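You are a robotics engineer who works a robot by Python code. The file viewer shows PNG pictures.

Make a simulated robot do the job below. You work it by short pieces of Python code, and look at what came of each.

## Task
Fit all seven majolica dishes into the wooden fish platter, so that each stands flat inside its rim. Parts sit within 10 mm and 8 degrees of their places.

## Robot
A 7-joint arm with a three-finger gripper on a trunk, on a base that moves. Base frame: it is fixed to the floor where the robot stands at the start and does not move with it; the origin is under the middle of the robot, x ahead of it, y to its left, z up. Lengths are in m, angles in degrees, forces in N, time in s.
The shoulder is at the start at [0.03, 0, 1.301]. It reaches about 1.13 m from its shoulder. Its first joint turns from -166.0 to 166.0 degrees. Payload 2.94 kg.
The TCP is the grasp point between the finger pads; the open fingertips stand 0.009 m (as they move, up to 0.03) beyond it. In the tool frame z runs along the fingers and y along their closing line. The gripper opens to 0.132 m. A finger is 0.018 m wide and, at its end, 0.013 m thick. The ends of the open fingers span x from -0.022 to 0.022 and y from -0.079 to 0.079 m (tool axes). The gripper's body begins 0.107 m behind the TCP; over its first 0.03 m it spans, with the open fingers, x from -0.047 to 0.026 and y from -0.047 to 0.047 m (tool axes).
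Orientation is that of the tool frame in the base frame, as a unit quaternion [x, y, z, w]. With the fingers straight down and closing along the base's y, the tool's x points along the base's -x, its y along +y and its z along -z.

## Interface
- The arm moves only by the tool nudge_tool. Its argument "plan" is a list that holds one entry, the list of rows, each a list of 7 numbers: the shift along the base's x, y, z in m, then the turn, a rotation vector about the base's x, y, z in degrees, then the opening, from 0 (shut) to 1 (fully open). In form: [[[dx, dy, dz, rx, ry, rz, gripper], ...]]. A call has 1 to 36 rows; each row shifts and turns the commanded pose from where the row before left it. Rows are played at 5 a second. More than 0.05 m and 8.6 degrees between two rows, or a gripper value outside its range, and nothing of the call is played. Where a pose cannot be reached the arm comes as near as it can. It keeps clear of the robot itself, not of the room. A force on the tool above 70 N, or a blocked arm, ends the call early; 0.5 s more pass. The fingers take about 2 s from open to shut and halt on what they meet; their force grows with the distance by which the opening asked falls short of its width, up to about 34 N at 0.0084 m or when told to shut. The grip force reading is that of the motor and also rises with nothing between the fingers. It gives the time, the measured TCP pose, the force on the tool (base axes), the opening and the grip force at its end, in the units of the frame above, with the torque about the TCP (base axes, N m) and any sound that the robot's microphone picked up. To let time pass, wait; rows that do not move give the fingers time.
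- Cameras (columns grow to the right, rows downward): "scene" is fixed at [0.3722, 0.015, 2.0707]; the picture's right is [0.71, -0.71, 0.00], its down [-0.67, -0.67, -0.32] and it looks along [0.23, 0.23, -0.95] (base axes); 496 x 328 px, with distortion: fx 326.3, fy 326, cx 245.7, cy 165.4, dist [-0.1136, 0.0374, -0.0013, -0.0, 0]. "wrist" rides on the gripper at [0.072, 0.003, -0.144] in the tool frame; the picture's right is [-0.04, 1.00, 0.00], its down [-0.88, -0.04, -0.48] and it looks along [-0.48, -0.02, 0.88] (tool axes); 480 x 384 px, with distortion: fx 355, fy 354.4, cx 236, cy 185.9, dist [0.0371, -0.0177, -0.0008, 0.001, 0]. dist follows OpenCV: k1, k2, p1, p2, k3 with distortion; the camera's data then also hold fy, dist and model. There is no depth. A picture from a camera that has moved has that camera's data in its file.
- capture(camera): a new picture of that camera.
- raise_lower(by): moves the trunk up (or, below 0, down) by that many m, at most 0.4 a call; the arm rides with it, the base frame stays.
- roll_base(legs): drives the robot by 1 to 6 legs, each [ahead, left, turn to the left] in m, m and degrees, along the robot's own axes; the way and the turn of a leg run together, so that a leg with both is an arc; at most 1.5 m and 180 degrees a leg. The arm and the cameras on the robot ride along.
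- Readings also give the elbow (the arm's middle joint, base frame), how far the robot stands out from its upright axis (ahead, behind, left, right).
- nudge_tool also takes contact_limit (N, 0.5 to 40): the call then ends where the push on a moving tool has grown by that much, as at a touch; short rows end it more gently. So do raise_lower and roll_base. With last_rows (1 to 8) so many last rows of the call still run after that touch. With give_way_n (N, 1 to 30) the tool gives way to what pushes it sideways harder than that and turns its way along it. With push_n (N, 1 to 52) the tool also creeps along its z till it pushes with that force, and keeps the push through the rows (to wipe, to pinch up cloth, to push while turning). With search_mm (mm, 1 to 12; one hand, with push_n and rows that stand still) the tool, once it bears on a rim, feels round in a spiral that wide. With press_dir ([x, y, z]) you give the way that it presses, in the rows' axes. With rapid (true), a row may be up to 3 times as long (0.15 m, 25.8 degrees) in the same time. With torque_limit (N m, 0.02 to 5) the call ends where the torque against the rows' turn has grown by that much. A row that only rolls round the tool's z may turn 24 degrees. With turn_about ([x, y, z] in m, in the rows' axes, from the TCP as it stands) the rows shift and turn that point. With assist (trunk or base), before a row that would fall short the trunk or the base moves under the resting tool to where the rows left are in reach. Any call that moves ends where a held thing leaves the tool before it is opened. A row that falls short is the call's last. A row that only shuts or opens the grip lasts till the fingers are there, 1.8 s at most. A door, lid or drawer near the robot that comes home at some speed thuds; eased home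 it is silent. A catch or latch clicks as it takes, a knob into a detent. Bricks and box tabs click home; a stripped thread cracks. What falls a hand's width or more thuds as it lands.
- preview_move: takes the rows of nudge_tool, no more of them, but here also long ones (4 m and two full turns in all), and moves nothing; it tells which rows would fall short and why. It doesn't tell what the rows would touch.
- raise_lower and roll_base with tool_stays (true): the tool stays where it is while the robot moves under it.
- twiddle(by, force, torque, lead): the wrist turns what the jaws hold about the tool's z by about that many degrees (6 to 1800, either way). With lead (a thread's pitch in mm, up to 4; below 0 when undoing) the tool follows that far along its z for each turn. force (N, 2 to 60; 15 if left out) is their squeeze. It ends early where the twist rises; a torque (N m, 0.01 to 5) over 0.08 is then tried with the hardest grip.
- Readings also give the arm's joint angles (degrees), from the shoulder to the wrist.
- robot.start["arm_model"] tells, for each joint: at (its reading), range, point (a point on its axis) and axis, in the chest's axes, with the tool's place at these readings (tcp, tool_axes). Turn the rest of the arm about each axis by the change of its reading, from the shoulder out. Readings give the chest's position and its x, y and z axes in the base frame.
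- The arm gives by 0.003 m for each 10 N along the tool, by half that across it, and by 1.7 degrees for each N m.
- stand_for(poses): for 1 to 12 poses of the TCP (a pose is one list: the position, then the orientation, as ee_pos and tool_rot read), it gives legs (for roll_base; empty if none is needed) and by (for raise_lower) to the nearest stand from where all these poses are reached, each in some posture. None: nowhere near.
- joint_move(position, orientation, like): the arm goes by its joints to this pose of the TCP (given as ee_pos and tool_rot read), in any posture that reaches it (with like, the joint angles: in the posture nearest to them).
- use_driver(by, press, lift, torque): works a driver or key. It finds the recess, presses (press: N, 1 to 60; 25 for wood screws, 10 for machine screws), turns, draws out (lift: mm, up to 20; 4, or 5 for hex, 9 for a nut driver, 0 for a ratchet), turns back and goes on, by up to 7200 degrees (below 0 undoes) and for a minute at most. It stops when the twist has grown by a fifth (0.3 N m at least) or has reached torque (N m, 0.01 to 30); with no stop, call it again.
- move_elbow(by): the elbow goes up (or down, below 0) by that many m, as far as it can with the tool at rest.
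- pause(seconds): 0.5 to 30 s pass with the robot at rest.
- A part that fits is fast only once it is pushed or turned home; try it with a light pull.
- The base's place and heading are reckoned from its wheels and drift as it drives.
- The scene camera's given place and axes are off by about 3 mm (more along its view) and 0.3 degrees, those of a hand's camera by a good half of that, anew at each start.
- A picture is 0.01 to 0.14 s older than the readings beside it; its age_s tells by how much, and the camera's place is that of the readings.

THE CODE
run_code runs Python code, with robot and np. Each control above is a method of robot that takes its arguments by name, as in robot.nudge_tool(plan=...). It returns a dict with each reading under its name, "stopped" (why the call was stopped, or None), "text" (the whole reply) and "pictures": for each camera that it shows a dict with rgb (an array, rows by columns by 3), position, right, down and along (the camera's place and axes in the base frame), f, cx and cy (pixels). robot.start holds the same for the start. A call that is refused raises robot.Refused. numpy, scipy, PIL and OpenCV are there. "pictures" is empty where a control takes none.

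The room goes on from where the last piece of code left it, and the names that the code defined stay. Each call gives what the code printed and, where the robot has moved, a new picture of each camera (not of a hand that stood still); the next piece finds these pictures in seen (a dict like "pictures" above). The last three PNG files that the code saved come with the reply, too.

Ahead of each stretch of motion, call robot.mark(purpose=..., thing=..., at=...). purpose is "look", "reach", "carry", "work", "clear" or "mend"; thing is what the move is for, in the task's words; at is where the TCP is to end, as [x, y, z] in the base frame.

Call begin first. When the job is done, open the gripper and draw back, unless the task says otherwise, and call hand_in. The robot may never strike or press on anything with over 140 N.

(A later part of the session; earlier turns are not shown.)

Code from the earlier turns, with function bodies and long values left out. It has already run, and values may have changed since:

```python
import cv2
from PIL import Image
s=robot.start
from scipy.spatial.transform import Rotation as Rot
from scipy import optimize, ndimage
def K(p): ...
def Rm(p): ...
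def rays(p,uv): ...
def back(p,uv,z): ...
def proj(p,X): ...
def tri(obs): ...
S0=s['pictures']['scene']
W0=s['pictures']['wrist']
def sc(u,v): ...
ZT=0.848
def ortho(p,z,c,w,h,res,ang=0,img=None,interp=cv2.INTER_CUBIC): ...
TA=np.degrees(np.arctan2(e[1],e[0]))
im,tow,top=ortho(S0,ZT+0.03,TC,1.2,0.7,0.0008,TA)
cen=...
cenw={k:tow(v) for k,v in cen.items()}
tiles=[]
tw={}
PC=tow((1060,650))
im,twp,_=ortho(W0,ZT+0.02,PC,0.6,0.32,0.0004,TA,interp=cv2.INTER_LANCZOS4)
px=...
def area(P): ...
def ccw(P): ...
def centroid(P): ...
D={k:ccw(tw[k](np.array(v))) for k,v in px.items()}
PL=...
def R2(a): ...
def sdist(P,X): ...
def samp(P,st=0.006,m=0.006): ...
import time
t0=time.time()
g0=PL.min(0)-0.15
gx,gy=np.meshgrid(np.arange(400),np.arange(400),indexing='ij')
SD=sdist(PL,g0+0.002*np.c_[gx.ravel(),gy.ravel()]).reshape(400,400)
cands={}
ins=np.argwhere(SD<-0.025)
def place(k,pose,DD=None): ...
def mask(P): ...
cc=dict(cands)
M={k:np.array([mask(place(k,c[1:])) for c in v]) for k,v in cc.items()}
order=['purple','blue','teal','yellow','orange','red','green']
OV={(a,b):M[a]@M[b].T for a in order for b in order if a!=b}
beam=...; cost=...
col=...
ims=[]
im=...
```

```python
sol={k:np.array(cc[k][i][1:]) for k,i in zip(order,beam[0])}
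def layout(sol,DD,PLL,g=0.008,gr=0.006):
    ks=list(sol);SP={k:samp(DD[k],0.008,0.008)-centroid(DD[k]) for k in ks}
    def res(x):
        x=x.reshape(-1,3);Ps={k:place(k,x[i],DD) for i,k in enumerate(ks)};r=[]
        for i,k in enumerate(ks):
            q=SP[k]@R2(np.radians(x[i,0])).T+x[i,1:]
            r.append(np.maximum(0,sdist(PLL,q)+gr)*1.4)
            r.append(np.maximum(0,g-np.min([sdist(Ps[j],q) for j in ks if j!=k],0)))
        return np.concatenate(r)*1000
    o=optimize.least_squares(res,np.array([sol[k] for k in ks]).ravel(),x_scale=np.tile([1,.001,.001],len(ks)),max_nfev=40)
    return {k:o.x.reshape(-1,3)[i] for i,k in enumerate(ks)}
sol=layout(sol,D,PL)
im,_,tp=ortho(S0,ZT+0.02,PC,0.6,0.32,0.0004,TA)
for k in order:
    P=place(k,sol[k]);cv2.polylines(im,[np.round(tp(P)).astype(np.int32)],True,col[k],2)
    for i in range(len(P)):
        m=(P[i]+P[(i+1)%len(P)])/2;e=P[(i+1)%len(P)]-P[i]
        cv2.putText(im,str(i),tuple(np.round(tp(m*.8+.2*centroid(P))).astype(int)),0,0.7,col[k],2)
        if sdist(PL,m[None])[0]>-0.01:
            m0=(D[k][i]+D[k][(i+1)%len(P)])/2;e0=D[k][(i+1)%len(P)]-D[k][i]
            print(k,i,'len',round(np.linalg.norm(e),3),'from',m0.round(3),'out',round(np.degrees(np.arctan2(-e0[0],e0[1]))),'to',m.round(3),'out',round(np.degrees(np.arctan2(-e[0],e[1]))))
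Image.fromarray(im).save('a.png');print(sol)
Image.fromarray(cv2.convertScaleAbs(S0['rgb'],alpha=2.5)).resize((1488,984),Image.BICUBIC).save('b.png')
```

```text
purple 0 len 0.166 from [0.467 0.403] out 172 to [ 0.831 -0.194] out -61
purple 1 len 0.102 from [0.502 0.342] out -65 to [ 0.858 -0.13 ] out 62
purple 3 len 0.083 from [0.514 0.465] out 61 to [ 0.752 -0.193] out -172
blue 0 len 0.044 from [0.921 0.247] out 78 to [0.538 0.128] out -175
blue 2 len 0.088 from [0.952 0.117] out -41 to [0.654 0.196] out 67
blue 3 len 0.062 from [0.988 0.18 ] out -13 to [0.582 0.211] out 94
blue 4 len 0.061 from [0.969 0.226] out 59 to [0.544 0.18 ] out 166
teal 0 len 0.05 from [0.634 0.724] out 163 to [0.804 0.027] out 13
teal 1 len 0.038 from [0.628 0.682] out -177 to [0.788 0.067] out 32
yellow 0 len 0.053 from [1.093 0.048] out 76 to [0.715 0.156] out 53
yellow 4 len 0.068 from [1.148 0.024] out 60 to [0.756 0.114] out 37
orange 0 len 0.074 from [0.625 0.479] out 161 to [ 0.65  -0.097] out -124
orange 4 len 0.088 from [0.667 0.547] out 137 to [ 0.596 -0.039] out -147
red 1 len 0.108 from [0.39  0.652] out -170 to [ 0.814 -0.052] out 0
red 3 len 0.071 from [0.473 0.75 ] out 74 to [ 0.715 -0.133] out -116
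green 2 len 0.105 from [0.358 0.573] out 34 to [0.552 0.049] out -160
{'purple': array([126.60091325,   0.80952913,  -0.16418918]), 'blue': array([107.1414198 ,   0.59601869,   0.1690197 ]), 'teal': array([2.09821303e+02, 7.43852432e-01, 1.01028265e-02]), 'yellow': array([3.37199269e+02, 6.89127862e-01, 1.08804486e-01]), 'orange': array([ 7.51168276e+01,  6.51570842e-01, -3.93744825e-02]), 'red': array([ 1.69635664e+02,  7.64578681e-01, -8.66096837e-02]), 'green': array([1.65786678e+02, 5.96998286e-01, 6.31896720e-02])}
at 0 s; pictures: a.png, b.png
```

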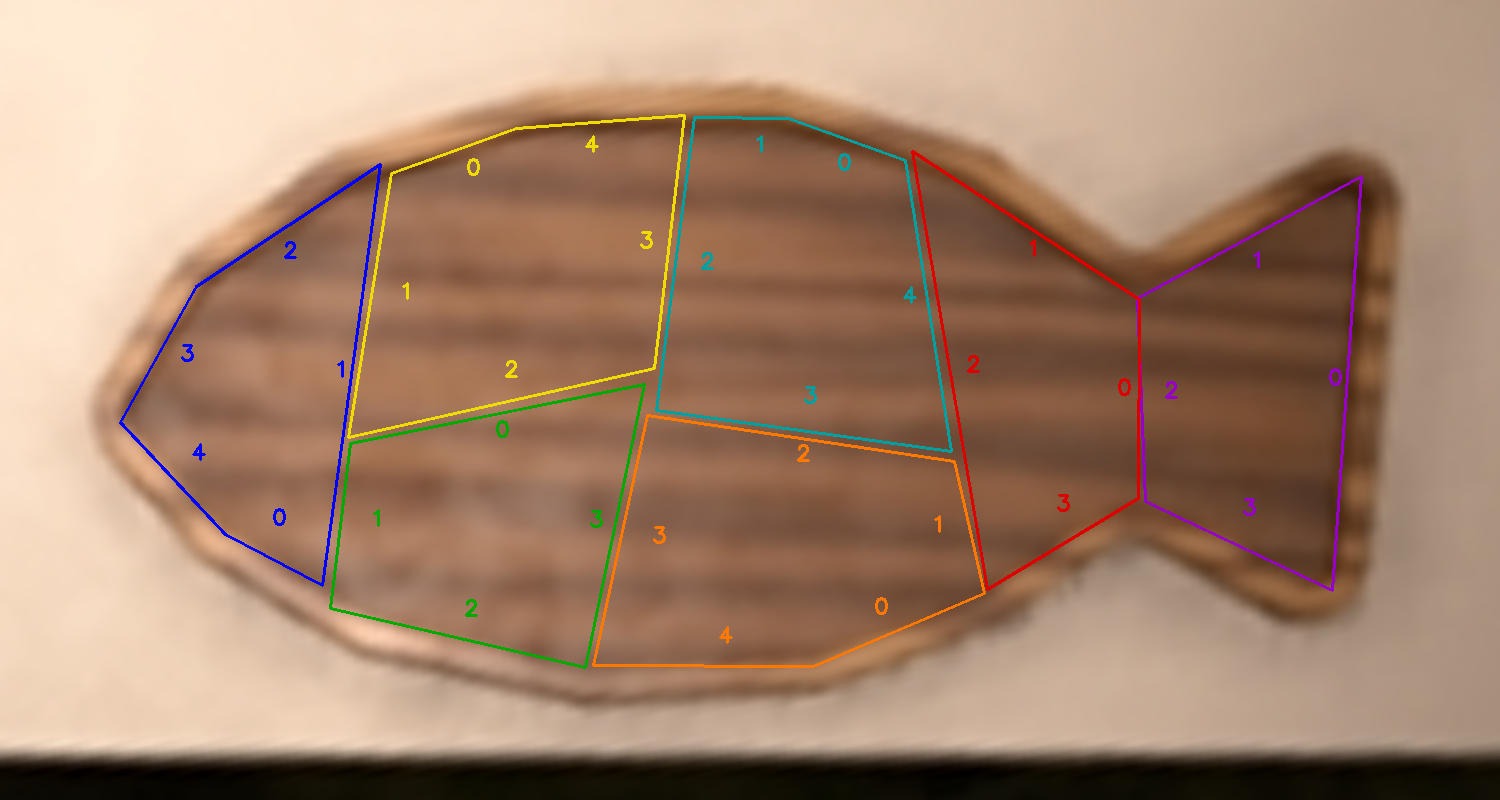

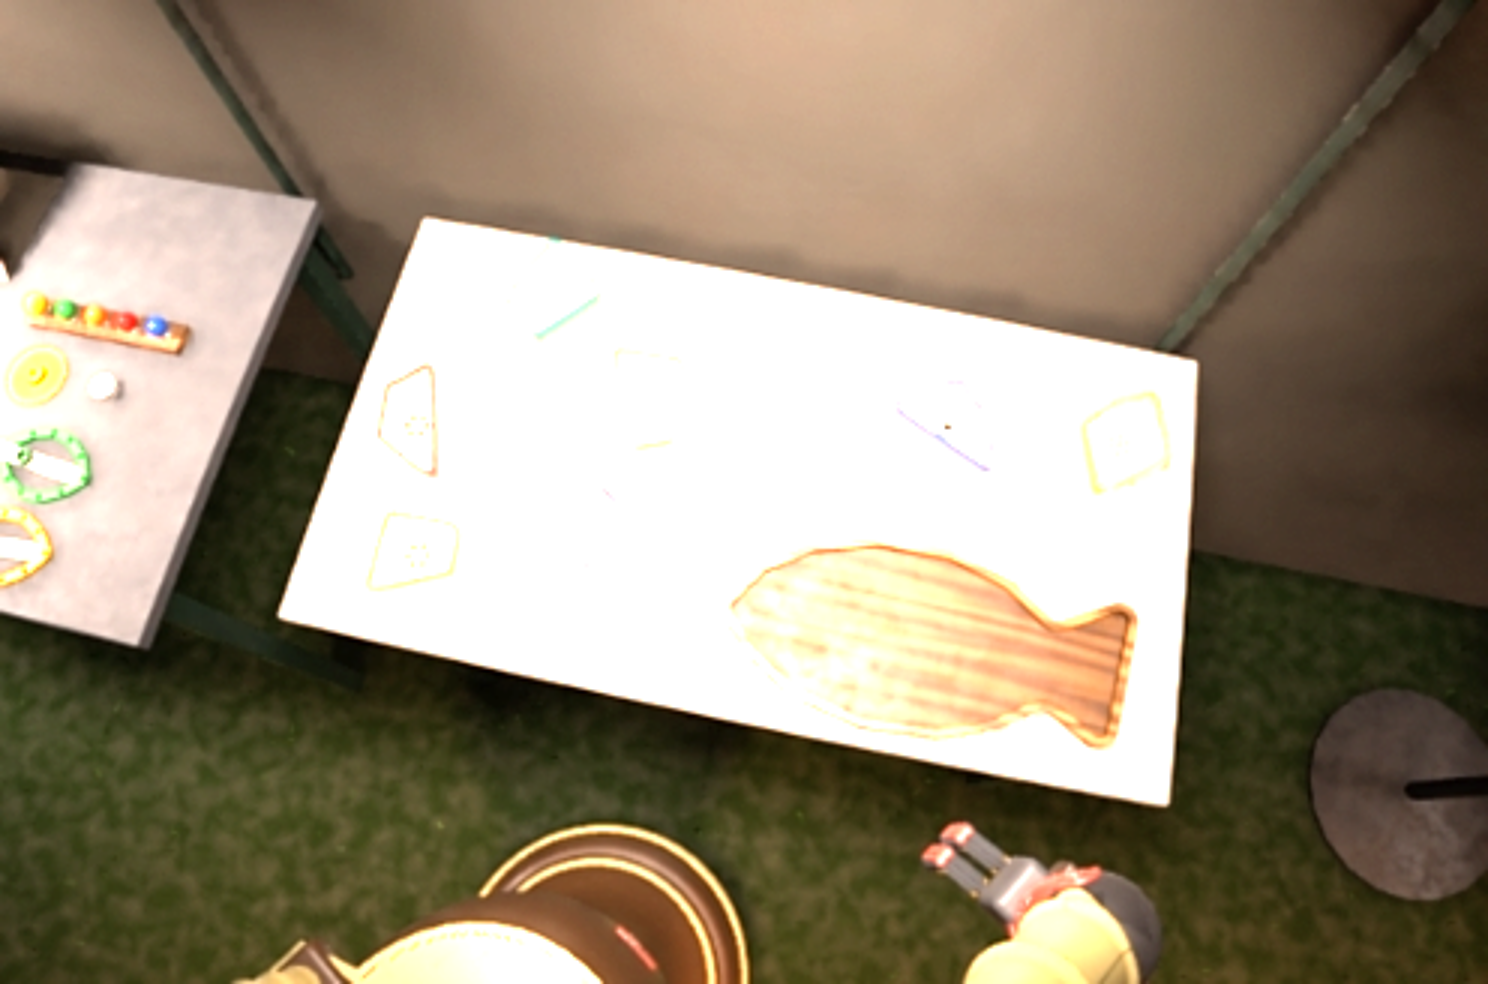

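```python
def Rpsi(psi):
    a=np.radians(psi);y=np.array([np.cos(a),np.sin(a),0]);z=np.array([0,0,-1.]);return Rot.from_matrix(np.c_[np.cross(y,z),y,z])
def wall(P,i):
    a,b=P[i],P[(i+1)%len(P)];e=(b-a)/np.linalg.norm(b-a);L=np.linalg.norm(b-a)
    t0=(centroid(P)-a)@e;t=np.clip(t0,0.03,L-0.03)
    return a+t*e,np.degrees(np.arctan2(-e[0],e[1])),np.cross(e,centroid(P)-a),t0-t
gw={'purple':0,'red':2,'orange':2,'teal':2,'green':0,'yellow':1,'blue':4}
poses={}
for k,i in gw.items():
    a=wall(D[k],i);b=wall(place(k,sol[k]),i);print(k,a,b[:2])
    poses[k]=[[*a[0],0.89,*Rpsi(a[1]).as_quat()],[*b[0],0.90,*Rpsi(b[1]).as_quat()]]
def sf(ks): 
    r=robot.stand_for(poses=[[float(x) for x in p] for k in ks for p in poses[k]]);print(ks,r['text'])
sf(['purple','red','orange','teal','green']);sf(['yellow','blue']);sf(['purple','red','teal','green','yellow','blue'])
for k in D:
    print(k,[(i,round(float(wall(D[k],i)[2])*1000),round(wall(D[k],i)[3]*1000)) for i in range(len(D[k]))])
```

```text
purple (array([0.46718546, 0.40662611]), np.float64(172.27653185694587), array(0.0361939), np.float64(0.0)) (array([ 0.82700853, -0.19588254]), np.float64(-61.12255489644581))
red (array([0.45776298, 0.67565884]), np.float64(-37.05646860062625), array(0.03206805), np.float64(0.0)) (array([ 0.74288116, -0.0629966 ]), np.float64(132.57919587041056))
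orange (array([0.70970188, 0.45802645]), np.float64(-50.65471457025812), array(0.04515834), np.float64(0.0)) (array([ 0.69267556, -0.0206748 ]), np.float64(24.462113061103075))
teal (array([0.69104789, 0.65798329]), np.float64(-94.38018225772403), array(0.05093998), np.float64(0.0)) (array([0.72196947, 0.05610301]), np.float64(115.44112048257527))
green (array([0.29495129, 0.51204002]), np.float64(-121.62794677575864), array(0.04288649), np.float64(0.0)) (array([0.6277656 , 0.09306649]), np.float64(44.15873130484503))
yellow (array([1.04618921, 0.03249355]), np.float64(136.39439461074176), array(0.05658258), np.float64(-0.0004162090110042885)) (array([0.6660994 , 0.16049057]), np.float64(113.59366384787504))
blue (array([0.96931652, 0.22611788]), np.float64(59.02466773753128), array(0.05321482), np.float64(-0.0015546645877312498)) (array([0.54397574, 0.18023423]), np.float64(166.16608754173512))
['purple', 'red', 'orange', 'teal', 'green'] legs: [[0.15, 0.15, 0.0]]
by: -0.1
['yellow', 'blue'] legs: [[0.375, -0.15, 0.0]]
by: 0.0
['purple', 'red', 'teal', 'green', 'yellow', 'blue'] legs: [[0.3, 0.0, 0.0], [0.0, 0.0, 15.0]]
by: -0.1
teal [(0, 62, 2), (1, 68, -13), (2, 51, 0), (3, 56, 0), (4, 49, 0)]
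orange [(0, 48, -24), (1, 76, 11), (2, 45, 0), (3, 63, 0), (4, 47, 16)]
red [(0, 43, 0), (1, 49, -11), (2, 32, 0), (3, 64, 19)]
green [(0, 43, 0), (1, 59, -4), (2, 47, 0), (3, 49, 0)]
purple [(0, 36, 0), (1, 54, 6), (2, 46, 0), (3, 60, -10)]
blue [(0, 61, -28), (1, 33, 0), (2, 48, 28), (3, 43, -10), (4, 53, -2)]
yellow [(0, 53, -5), (1, 57, 0), (2, 50, 0), (3, 58, 0), (4, 56, 33)]
at 0 s; pictures: scene, wrist
```

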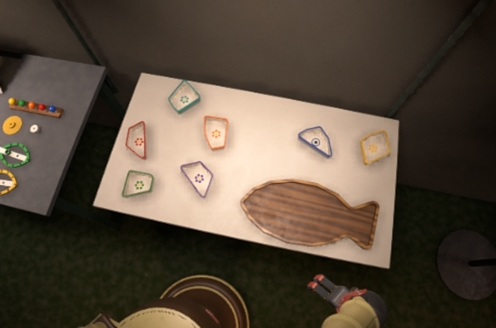

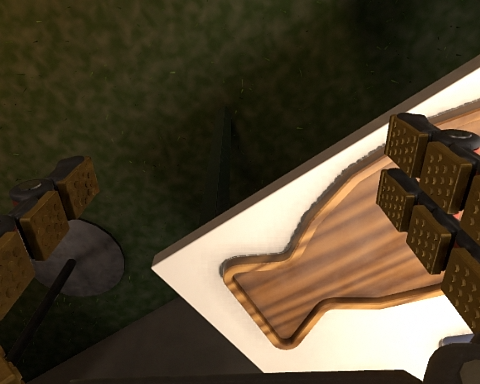

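```python
AM=s['arm_model']
def fk(q):
    T=np.eye(4);pts=[]
    for i in range(7):
        ax=np.array(AM['axis'][i]);ax=ax/np.linalg.norm(ax);p=np.array(AM['point'][i])
        pts.append(T[:3,:3]@p+T[:3,3])
        R=Rot.from_rotvec(ax*np.radians(q[i]-AM['at'][i])).as_matrix();A=np.eye(4);A[:3,:3]=R;A[:3,3]=p-R@p;T=T@A
    return T[:3,:3]@AM['tcp']+T[:3,3],T[:3,:3]@np.array(AM['tool_axes']).T,np.array(pts)
rg=np.array(AM['range'])
def ik(p,R,q0=None):
    q0=np.array(AM['at'] if q0 is None else q0,float)
    def f(q):
        a,b,_=fk(q);return np.r_[(a-p)*1000,Rot.from_matrix(b@R.T).as_rotvec()*300,(q-q0)*0.003]
    o=optimize.least_squares(f,q0,bounds=(rg[:,0],rg[:,1]));return o.x.round(),np.linalg.norm(o.fun[:6]).round(1)
for dz in(-0.41,-0.31,-0.2):
    for r in(0.3,0.35,0.8,0.83,0.86): print(dz,r,*ik(np.array([r,0,dz]),Rpsi(90).as_matrix()))
for z in(0.1,0.2,0.3,0.7,0.85,1.0,1.1,1.2,1.3):
    print(z,[np.hypot(*back(S0,np.array(q)/3,z)[:,:2].T).round(3) for q in([(480,893),(605,824),(700,868),(748,965)],[(420,920),(540,897),(610,925),(655,975)],[(365,960),(480,923),(600,975)])])
```

```text
-0.41 0.3 [  0.  12.  54. 119.  -0.  -5.   0.] 0.0
-0.41 0.35 [  0.  16.  50. 114.  13.   0. -13.] 0.0
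-0.41 0.8 [ 0. 67. 12. 52.  0. 50. -0.] 0.0
-0.41 0.83 [ 0. 74.  7. 44.  0. 55. -0.] 0.0
-0.41 0.86 [ 0. 84.  0. 33.  0. 63. -0.] 0.0
-0.31 0.3 [  0.  -1.  44. 129.   0.   8.  -0.] 0.0
-0.31 0.35 [  0.   3.  42. 123.   0.  12.  -0.] 0.0
-0.31 0.8 [ 0. 58. 12. 56.  0. 55. -0.] 0.0
-0.31 0.83 [ 0. 65.  8. 48.  0. 60. -0.] 0.0
-0.31 0.86 [ 0. 73.  2. 39.  0. 66. -0.] 0.0
-0.2 0.3 [  0. -14.  32. 136.   0.  27.  -0.] 0.0
-0.2 0.35 [  0.  -8.  32. 129.   0.  28.  -0.] 0.0
-0.2 0.8 [ 0. 51. 10. 56.  0. 63. -0.] 0.0
-0.2 0.83 [ 0. 58.  6. 49.  0. 68. -0.] 0.0
-0.2 0.86 [ 0. 66.  1. 39.  0. 74. -0.] 0.0
0.1 [array([0.28 , 0.277, 0.267, 0.273]), array([0.365, 0.187, 0.091, 0.098]), array([0.454, 0.253, 0.005])]
0.2 [array([0.263, 0.277, 0.272, 0.273]), array([0.338, 0.18 , 0.103, 0.107]), array([0.419, 0.234, 0.017])]
0.3 [array([0.247, 0.278, 0.278, 0.274]), array([0.312, 0.176, 0.115, 0.118]), array([0.385, 0.216, 0.036])]
0.7 [array([0.205, 0.286, 0.299, 0.283]), array([0.225, 0.181, 0.169, 0.168]), array([0.257, 0.171, 0.112])]
0.85 [array([0.201, 0.291, 0.307, 0.289]), array([0.203, 0.192, 0.191, 0.189]), array([0.218, 0.168, 0.14 ])]
1.0 [array([0.205, 0.298, 0.315, 0.296]), array([0.192, 0.207, 0.213, 0.211]), array([0.188, 0.175, 0.169])]
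1.1 [array([0.211, 0.303, 0.32 , 0.301]), array([0.19 , 0.219, 0.227, 0.225]), array([0.176, 0.184, 0.188])]
1.2 [array([0.22 , 0.309, 0.326, 0.307]), array([0.195, 0.231, 0.242, 0.24 ]), array([0.171, 0.196, 0.207])]
1.3 [array([0.232, 0.315, 0.331, 0.313]), array([0.204, 0.245, 0.257, 0.255]), array([0.175, 0.211, 0.226])]
at 0 s; pictures: none, as the robot has not moved
```

```python
robot.mark(purpose="reach",thing="majolica dishes",at=[0.738,-0.27,1.097])
r=robot.roll_base(legs=[[0.245,-0.055,0]]);print(r['text']);last=r
```

```text
time: 2.7
ee_pos: [0.7369, -0.2704, 1.0974]
tool_rot: [0.002, 1.0, 0.001, 0.0]
ft_force: [-0.6, 0.1, 0.6]
wrist_torque: [0.0, 0.0, -0.03]
grip_width: 0.132
grasp_force: 0.0
joint angles: [25.1, 11.3, 27.8, 102.9, 0.2, 37.9, -25.2]
elbow: [0.4742, -0.1499, 1.6672]
trunk travel left (down, up): [-0.364, 0.176]
robot x, y, heading: [0.2446, -0.0534, -0.1]
stands out: [0.556, 0.288, 0.27, 0.303]
chest position: [0.25, -0.0566, 1.2993]
chest axes: [[1.0, -0.0029, -0.0033], [0.0029, 1.0, 0.0007], [0.0033, -0.0007, 1.0]]
at 3 s; pictures: scene, wrist
```

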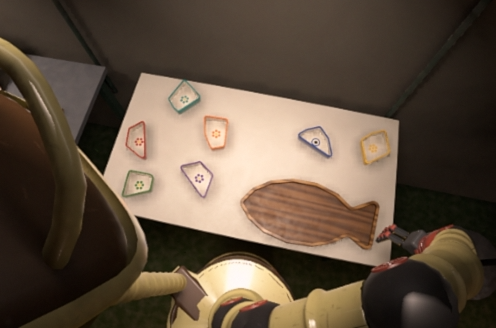

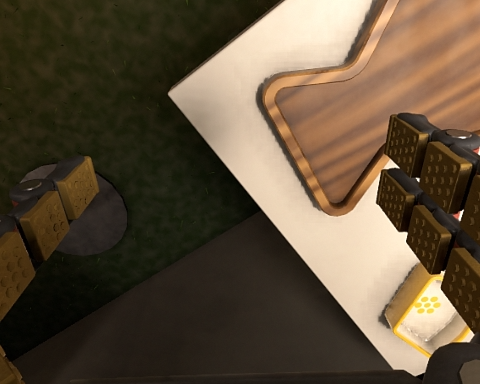

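```python
W1=seen['wrist'];S1=seen['scene']
def cur(): return np.array(last['ee_pos']),Rot.from_quat(last['tool_rot'])
def psi_of(R): y=R.as_matrix()[:,1];return np.degrees(np.arctan2(y[1],y[0]))
def prev(wps):
    p,R=cur();ps=psi_of(R);rows=[]
    for w in wps:
        d=np.array(w[:3])-p;n=int(abs(w[3]-ps)//90)+1
        rows+=[[*(d/n).tolist(),0,0,float(w[3]-ps)/n,0.3]]*n;p=np.array(w[:3]);ps=w[3]
    print(wps[-1],robot.preview_move(plan=[rows])['text'])
prev([(0.56,0.19,1.097,25),(0.467,0.407,1.05,-8),(0.467,0.407,0.89,-8)])
prev([(0.56,0.19,1.097,25),(0.295,0.512,1.05,58),(0.295,0.512,0.89,58)])
prev([(0.56,0.19,1.097,25),(0.458,0.676,1.05,143),(0.458,0.676,0.89,143)])
prev([(0.56,0.19,1.097,25),(0.691,0.658,1.05,86),(0.691,0.658,0.89,86)])
prev([(1.046,0.032,1.05,136),(1.046,0.032,0.89,136)])
print(tri([(W1,[167.3,94.3]),(W0,[151.5,266.5])]),tri([(W1,[167.3,94.3]),(S0,sc(1238,873))]))
```

```text
(0.467, 0.407, 0.89, -8) every row is in reach
(0.295, 0.512, 0.89, 58) would fall short: row 2, 3 (row 2: the arm would meet the robot's body; short by 0.075 m and 6.0 degrees; no clear posture reaches the last pose from here; it does with the base -0.071 m ahead and 0.071 to the left; it does with the tool turned by [8.0, 13.0, 0.0] degrees about the base axes; with assist the robot looks for a place from which the rows are in reach)
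(0.458, 0.676, 0.89, 143) every row is in reach
(0.691, 0.658, 0.89, 86) every row is in reach
(1.046, 0.032, 0.89, 136) every row is in reach
(array([ 0.75902522, -0.34725174,  0.8458467 ]), [array([0.83, 0.11]), array([-0.65, -0.02])]) (array([ 0.76056064, -0.34950259,  0.83895714]), [array([0.06, 0.06]), array([0.  , 0.02])])
at 3 s; pictures: scene, wrist
```

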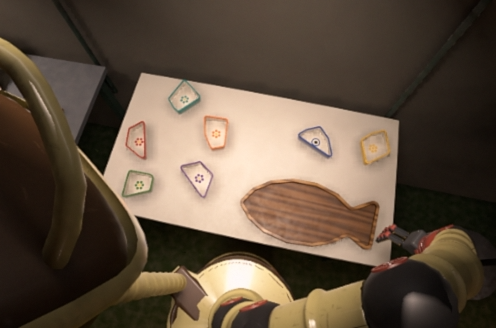

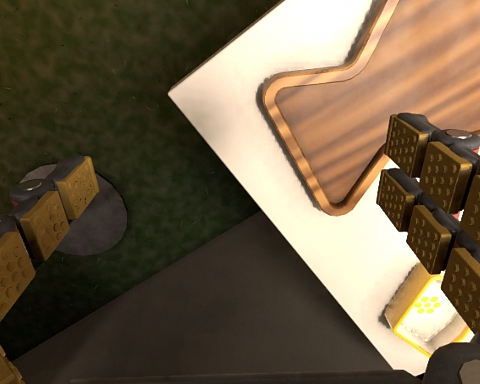

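```python
robot.mark(purpose="reach",thing="purple majolica dish",at=[0.779,0.006,1.097])
r=robot.roll_base(legs=[[0,0,30]]);print(r['text']);last=r
prev([(0.56,0.19,1.097,25),(0.295,0.512,1.05,58),(0.295,0.512,0.89,58)])
prev([(0.691,0.658,1.05,86),(0.691,0.658,0.89,86)])
prev([(1.046,0.032,1.05,136),(1.046,0.032,0.89,136)])
prev([(0.827,-0.196,0.9,119)])
```

```text
time: 4.5
ee_pos: [0.7786, 0.0115, 1.0974]
tool_rot: [-0.263, 0.965, -0.001, -0.002]
ft_force: [-0.5, 0.0, 0.4]
wrist_torque: [-0.01, 0.0, 0.04]
grip_width: 0.132
grasp_force: 0.0
joint angles: [24.9, 11.4, 27.7, 102.8, -0.1, 38.0, -24.8]
elbow: [0.4886, -0.0167, 1.6673]
trunk travel left (down, up): [-0.364, 0.176]
robot x, y, heading: [0.2462, -0.0533, 30.6]
stands out: [0.558, 0.282, 0.271, 0.302]
chest position: [0.2503, -0.0532, 1.2992]
chest axes: [[0.8613, 0.5081, -0.0041], [-0.5081, 0.8613, 0.0], [0.0035, 0.002, 1.0]]
(0.295, 0.512, 0.89, 58) every row is in reach
(0.691, 0.658, 0.89, 86) every row is in reach
(1.046, 0.032, 0.89, 136) every row is in reach
(0.827, -0.196, 0.9, 119) every row is in reach
at 4 s; pictures: scene, wrist
```

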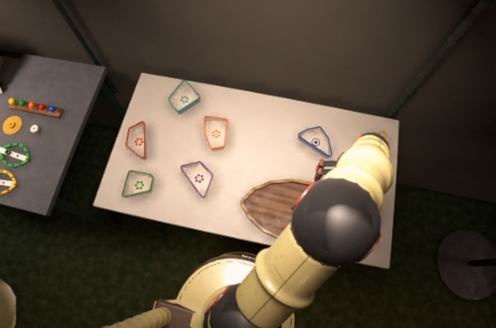

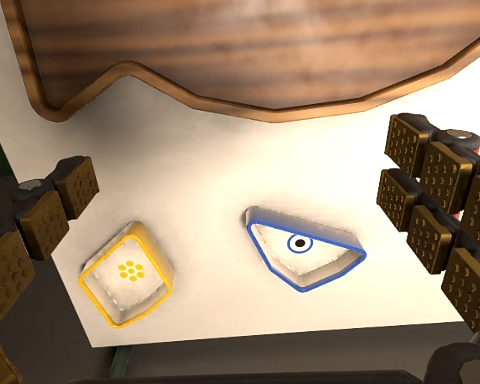

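```python
W2=seen['wrist']
GR=1.0;LOG=[]
def rows_to(wps,g=None,step=0.04,rstep=8.0,ease=True,gspan=(0,1),Rend=None):
    "wps: list of (x,y,z,psi); psi absolute, unwrapped from PSI. Smooth path through them."
    p,R=cur();ps=psi_of(R);ps+=360*round((PSI-ps)/360)
    W=np.array([[*p,ps]]+[list(w) for w in wps],float)
    d=np.diff(W,axis=0);c=np.maximum(np.maximum(np.linalg.norm(d[:,:3],axis=1)/step,np.abs(d[:,3])/rstep),1e-3)
    t=np.r_[0,np.cumsum(c)];T=t[-1]
    if ease and T>2:
        n=int(np.ceil(T+1.8));w=np.ones(n);w[0]=w[-1]=0.35;w[1]=w[-2]=0.75
    else: w=np.ones(int(np.ceil(T))+(1 if ease and T>0.5 else 0))
    u=np.r_[0,np.cumsum(w)]/w.sum()*T
    P=np.array([np.interp(u,t,W[:,j]) for j in range(4)]).T
    if len(wps)>1:
        P[1:-1]=0.25*P[:-2]+0.5*P[1:-1]+0.25*P[2:]
    E0=(Rpsi(ps).inv()*R).as_rotvec();E1=np.zeros(3) if Rend is None else np.radians(Rend)
    Rs=[Rpsi(P[i,3])*Rot.from_rotvec(E0+(E1-E0)*u[i]/T) for i in range(len(P))]
    g=GR if g is None else g;rows=[]
    for i in range(1,len(P)):
        f=np.clip((i/(len(P)-1)-gspan[0])/(gspan[1]-gspan[0]),0,1)
        rows.append([*(P[i,:3]-P[i-1,:3]).tolist(),*np.degrees((Rs[i]*Rs[i-1].inv()).as_rotvec()).tolist(),float(GR+(g-GR)*f)])
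    return rows
def brief(r):
    R=Rot.from_quat(r['tool_rot']);print('t',r['time'],'pos',r['ee_pos'],'psi',round(psi_of(R),2),'tilt',np.degrees((Rpsi(psi_of(R)).inv()*R).as_rotvec()).round(2),'F',r['ft_force'],'T',r['wrist_torque'],'w',r['grip_width'],r['grasp_force'],'q',r['joint angles'],'stop',r['stopped'])
    for l in r['text'].split('\n'):
        if not l.startswith(('time','ee_pos','tool_rot','ft_force:','wrist_t','grip_w','grasp_f','joint a','elbow','trunk tr','robot x','stands','chest')): print('  ',l)
def play(rows,**kw):
    global last,GR
    last=robot.nudge_tool(plan=[rows],**kw);GR=rows[-1][6];LOG.append(last);brief(last);return last
def go(wps,g=None,kw={},**k):
    global PSI
    r=play(rows_to(wps,g,**k),**kw);PSI=wps[-1][3];return r
def snap():
    p=robot.capture(camera='wrist')['pictures']['wrist'];p['tcp'],p['R']=cur();p['w']=last['grip_width'];return p
def show(p,name='a.png',f=3): Image.fromarray(p['rgb']).resize((p['rgb'].shape[1]*f,p['rgb'].shape[0]*f),Image.BICUBIC).save(name)
PSI=120
robot.mark(purpose="reach",thing="purple majolica dish",at=[0.575,0.2,1.08])
go([(0.575,0.2,1.08,33)])
W3=snap();show(W3)
```

```text
t 8.2 pos [0.5743, 0.1978, 1.0818] psi 33.18 tilt [-0.01 -0.26  0.  ] F [-0.4, -0.2, 0.4] T [0.0, 0.03, -0.01] w 0.132 0.0 q [-7.8, -1.8, 33.3, 119.7, -0.2, 28.7, 95.3] stop None
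   joints allow a turn about the tool's z of: [70.0, -260.0]
at 8 s; pictures: scene, wrist, a.png
```

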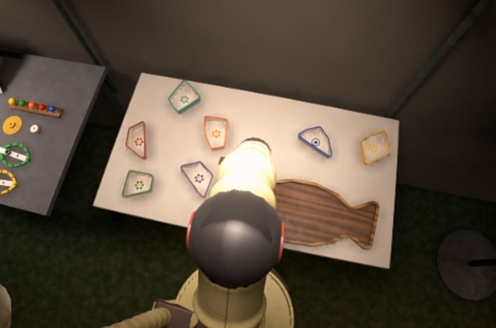

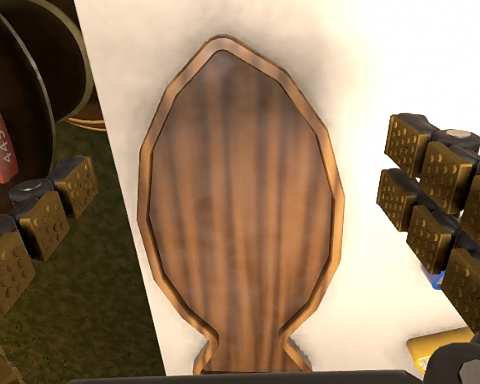

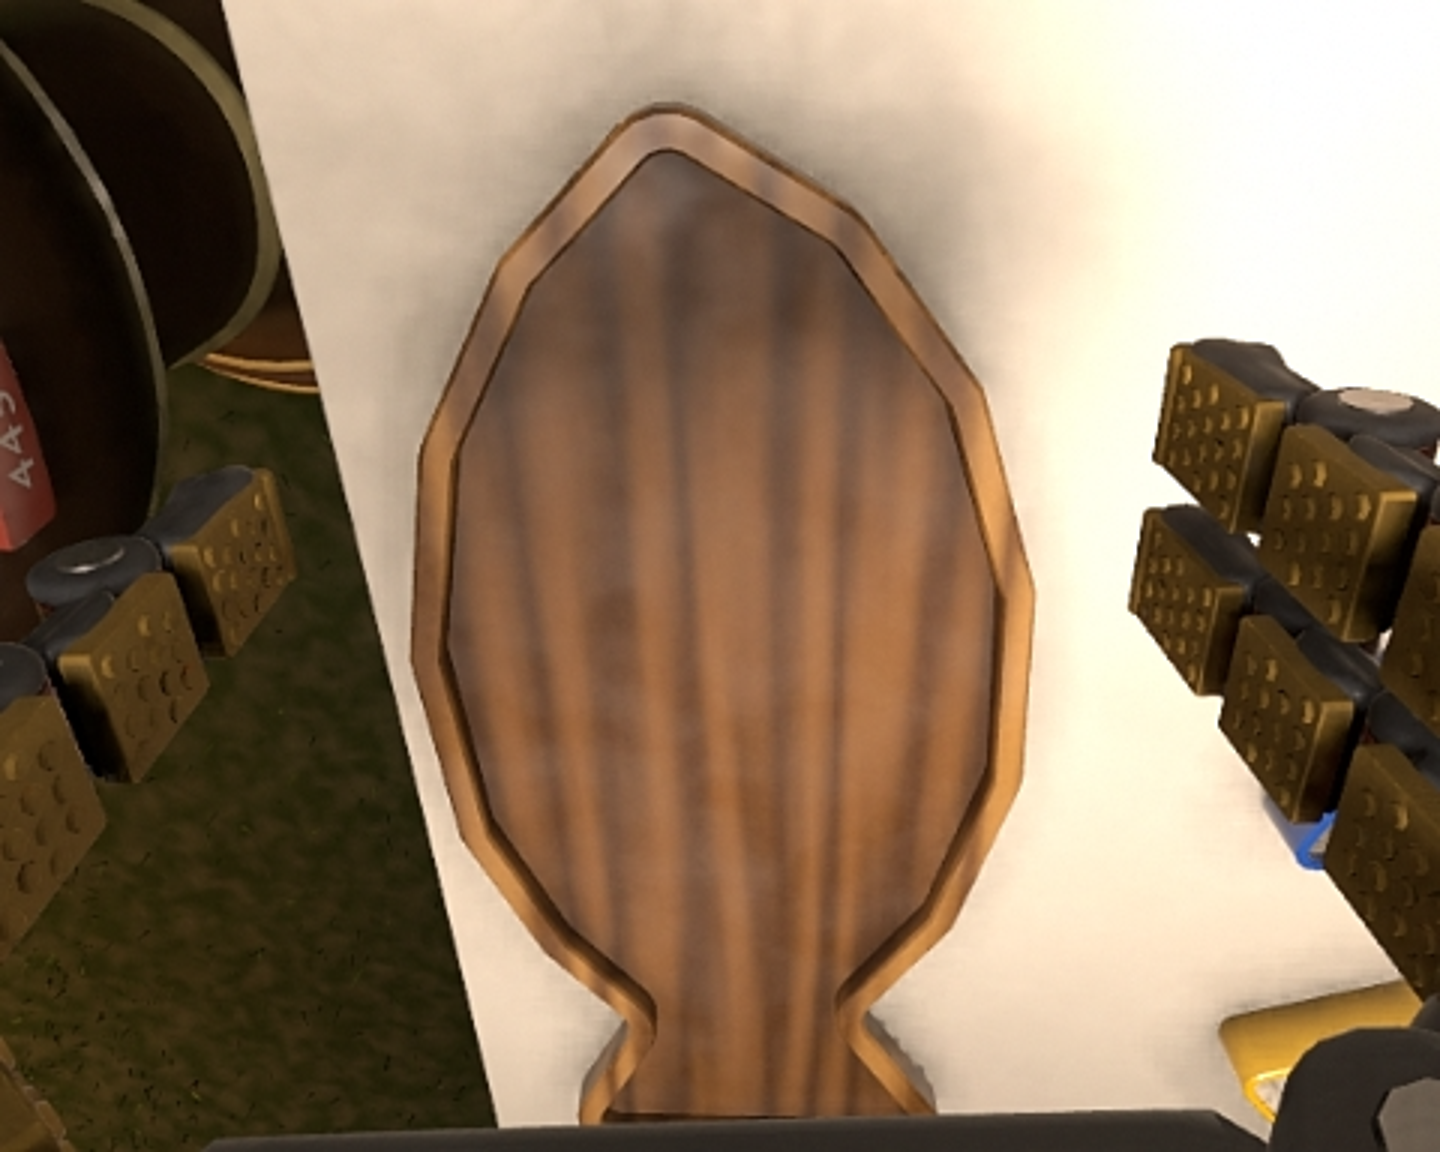

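```python
robot.mark(purpose="reach",thing="purple majolica dish",at=[0.467,0.407,0.98])
go([(0.467,0.407,1.08,-8)])
W4=snap()
last=robot.raise_lower(by=-0.1);brief(last)
W5=snap();show(W5)
ims=[ortho(p,ZT+0.025,PC,0.6,0.32,0.0008,TA)[0] for p in (S0,W1,W2,W3,W4,W0)]
Image.fromarray(np.vstack([np.hstack(ims[:2]),np.hstack(ims[2:4]),np.hstack(ims[4:])])).save('b.png')
show(W4,'c.png',2)
```

```text
t 10.2 pos [0.4661, 0.4085, 1.0795] psi -7.86 tilt [-0.18 -0.31  0.  ] F [-0.5, -0.3, 0.8] T [0.0, -0.02, -0.01] w 0.132 0.0 q [-36.1, 9.6, 30.5, 105.0, -0.3, 34.9, 164.8] stop None
   joints allow a turn about the tool's z of: [0.0, -330.0]
t 12.1 pos [0.4661, 0.4085, 0.98] psi -7.87 tilt [ 0.08 -0.09 -0.  ] F [-0.8, 0.9, 0.2] T [0.01, -0.01, -0.04] w 0.132 0.0 q [-36.0, 9.6, 30.9, 104.7, -0.1, 34.7, 164.4] stop None
at 12 s; pictures: scene, wrist, a.png, b.png, c.png
```

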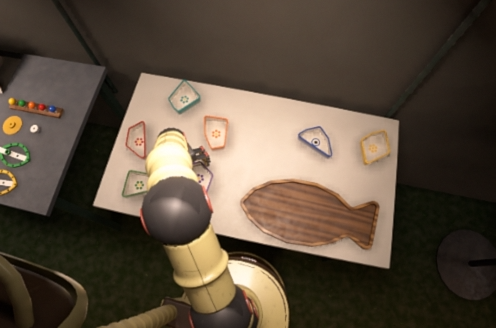

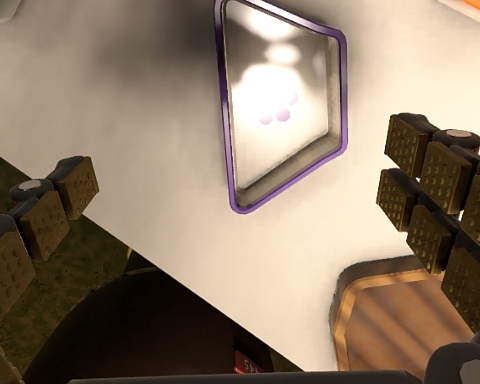

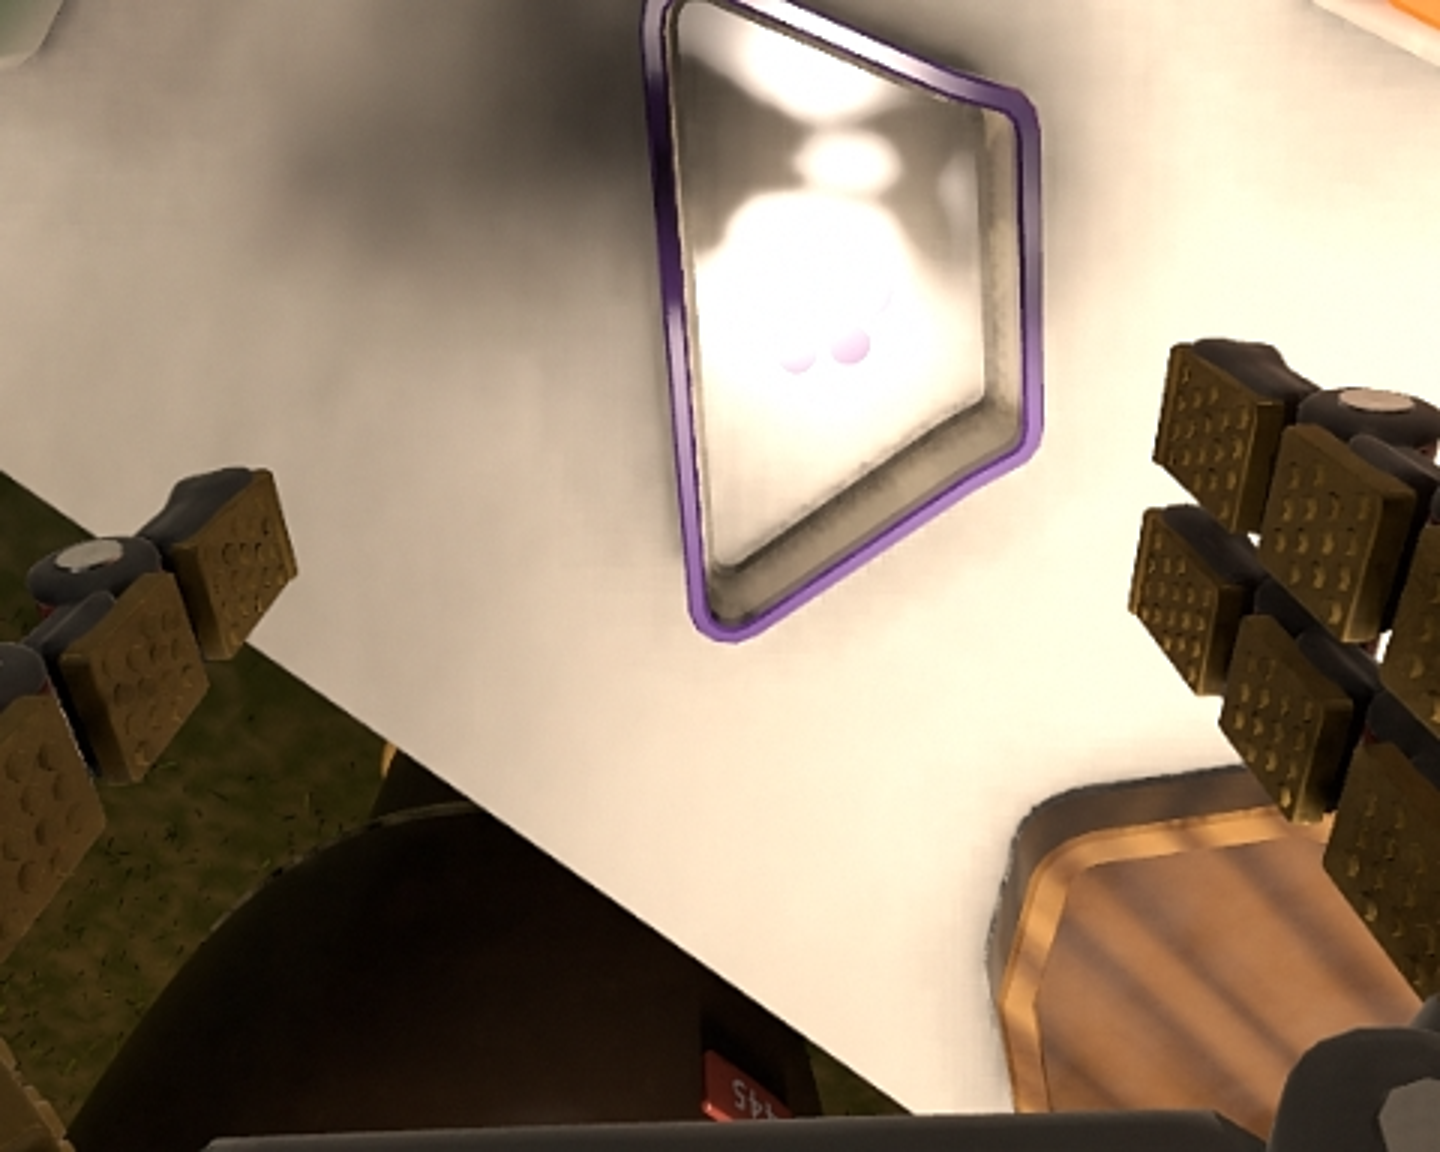

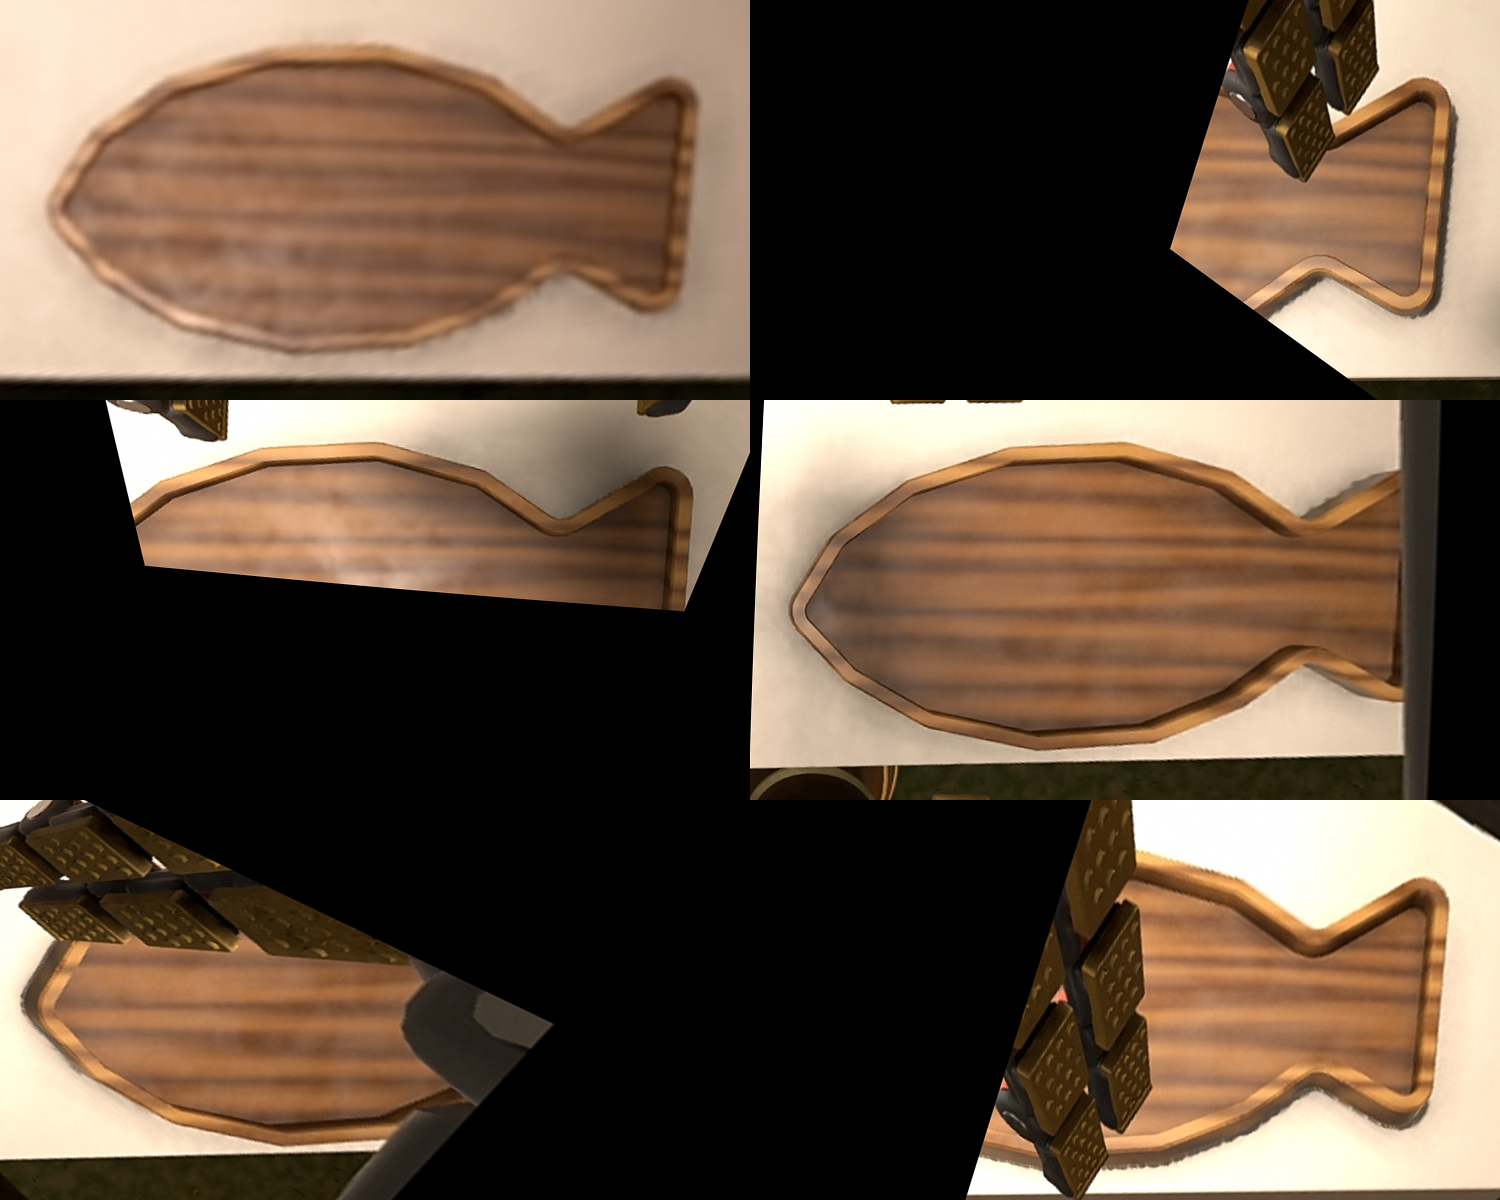

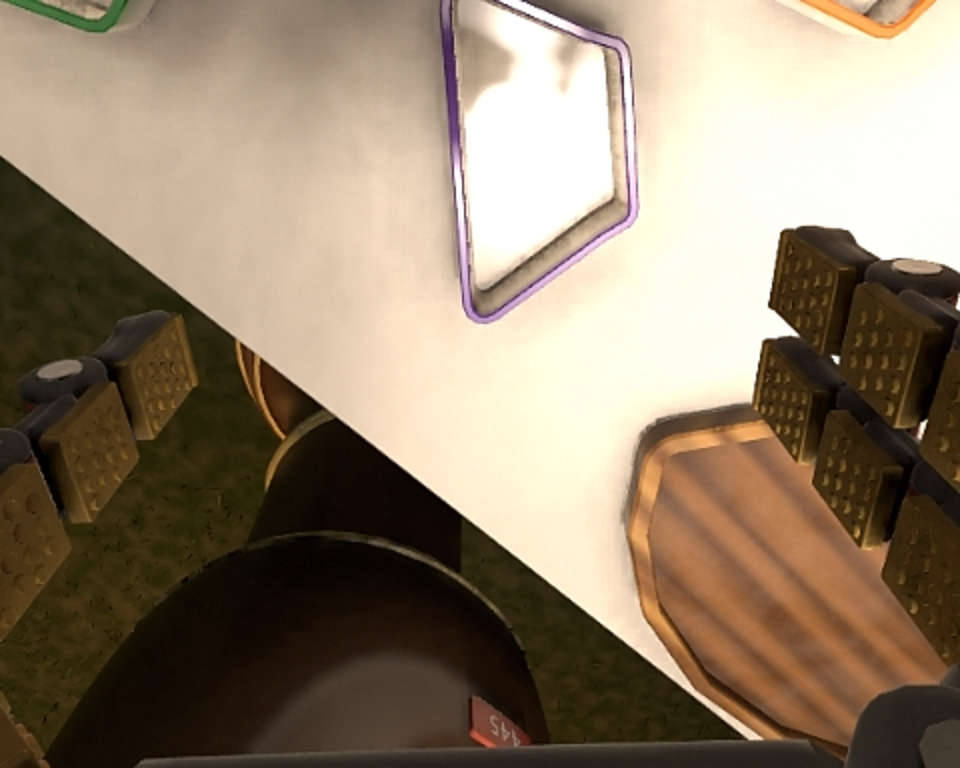

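```python
im,twp,tpp=ortho(W3,ZT+0.025,PC,0.6,0.32,0.0004,TA,interp=cv2.INTER_LANCZOS4);Image.fromarray(im).save('a.png')
a=ortho(W1,ZT+0.025,[0.8,-0.15],0.24,0.24,0.0003,TA,interp=cv2.INTER_LANCZOS4)[0]
b=ortho(W2,ZT+0.025,[0.8,-0.10],0.24,0.24,0.0003,TA,interp=cv2.INTER_LANCZOS4)[0]
Image.fromarray(np.hstack([a,b])).save('b.png')
a,t5,_=ortho(W4,ZT+0.03,[0.48,0.405],0.14,0.2,0.0002,-8,interp=cv2.INTER_LANCZOS4)
b=ortho(W5,ZT+0.03,[0.48,0.405],0.14,0.2,0.0002,-8,interp=cv2.INTER_LANCZOS4)[0]
Image.fromarray(np.hstack([a,b])).save('c.png')
```

```text
at 12 s; pictures: a.png, b.png, c.png
```

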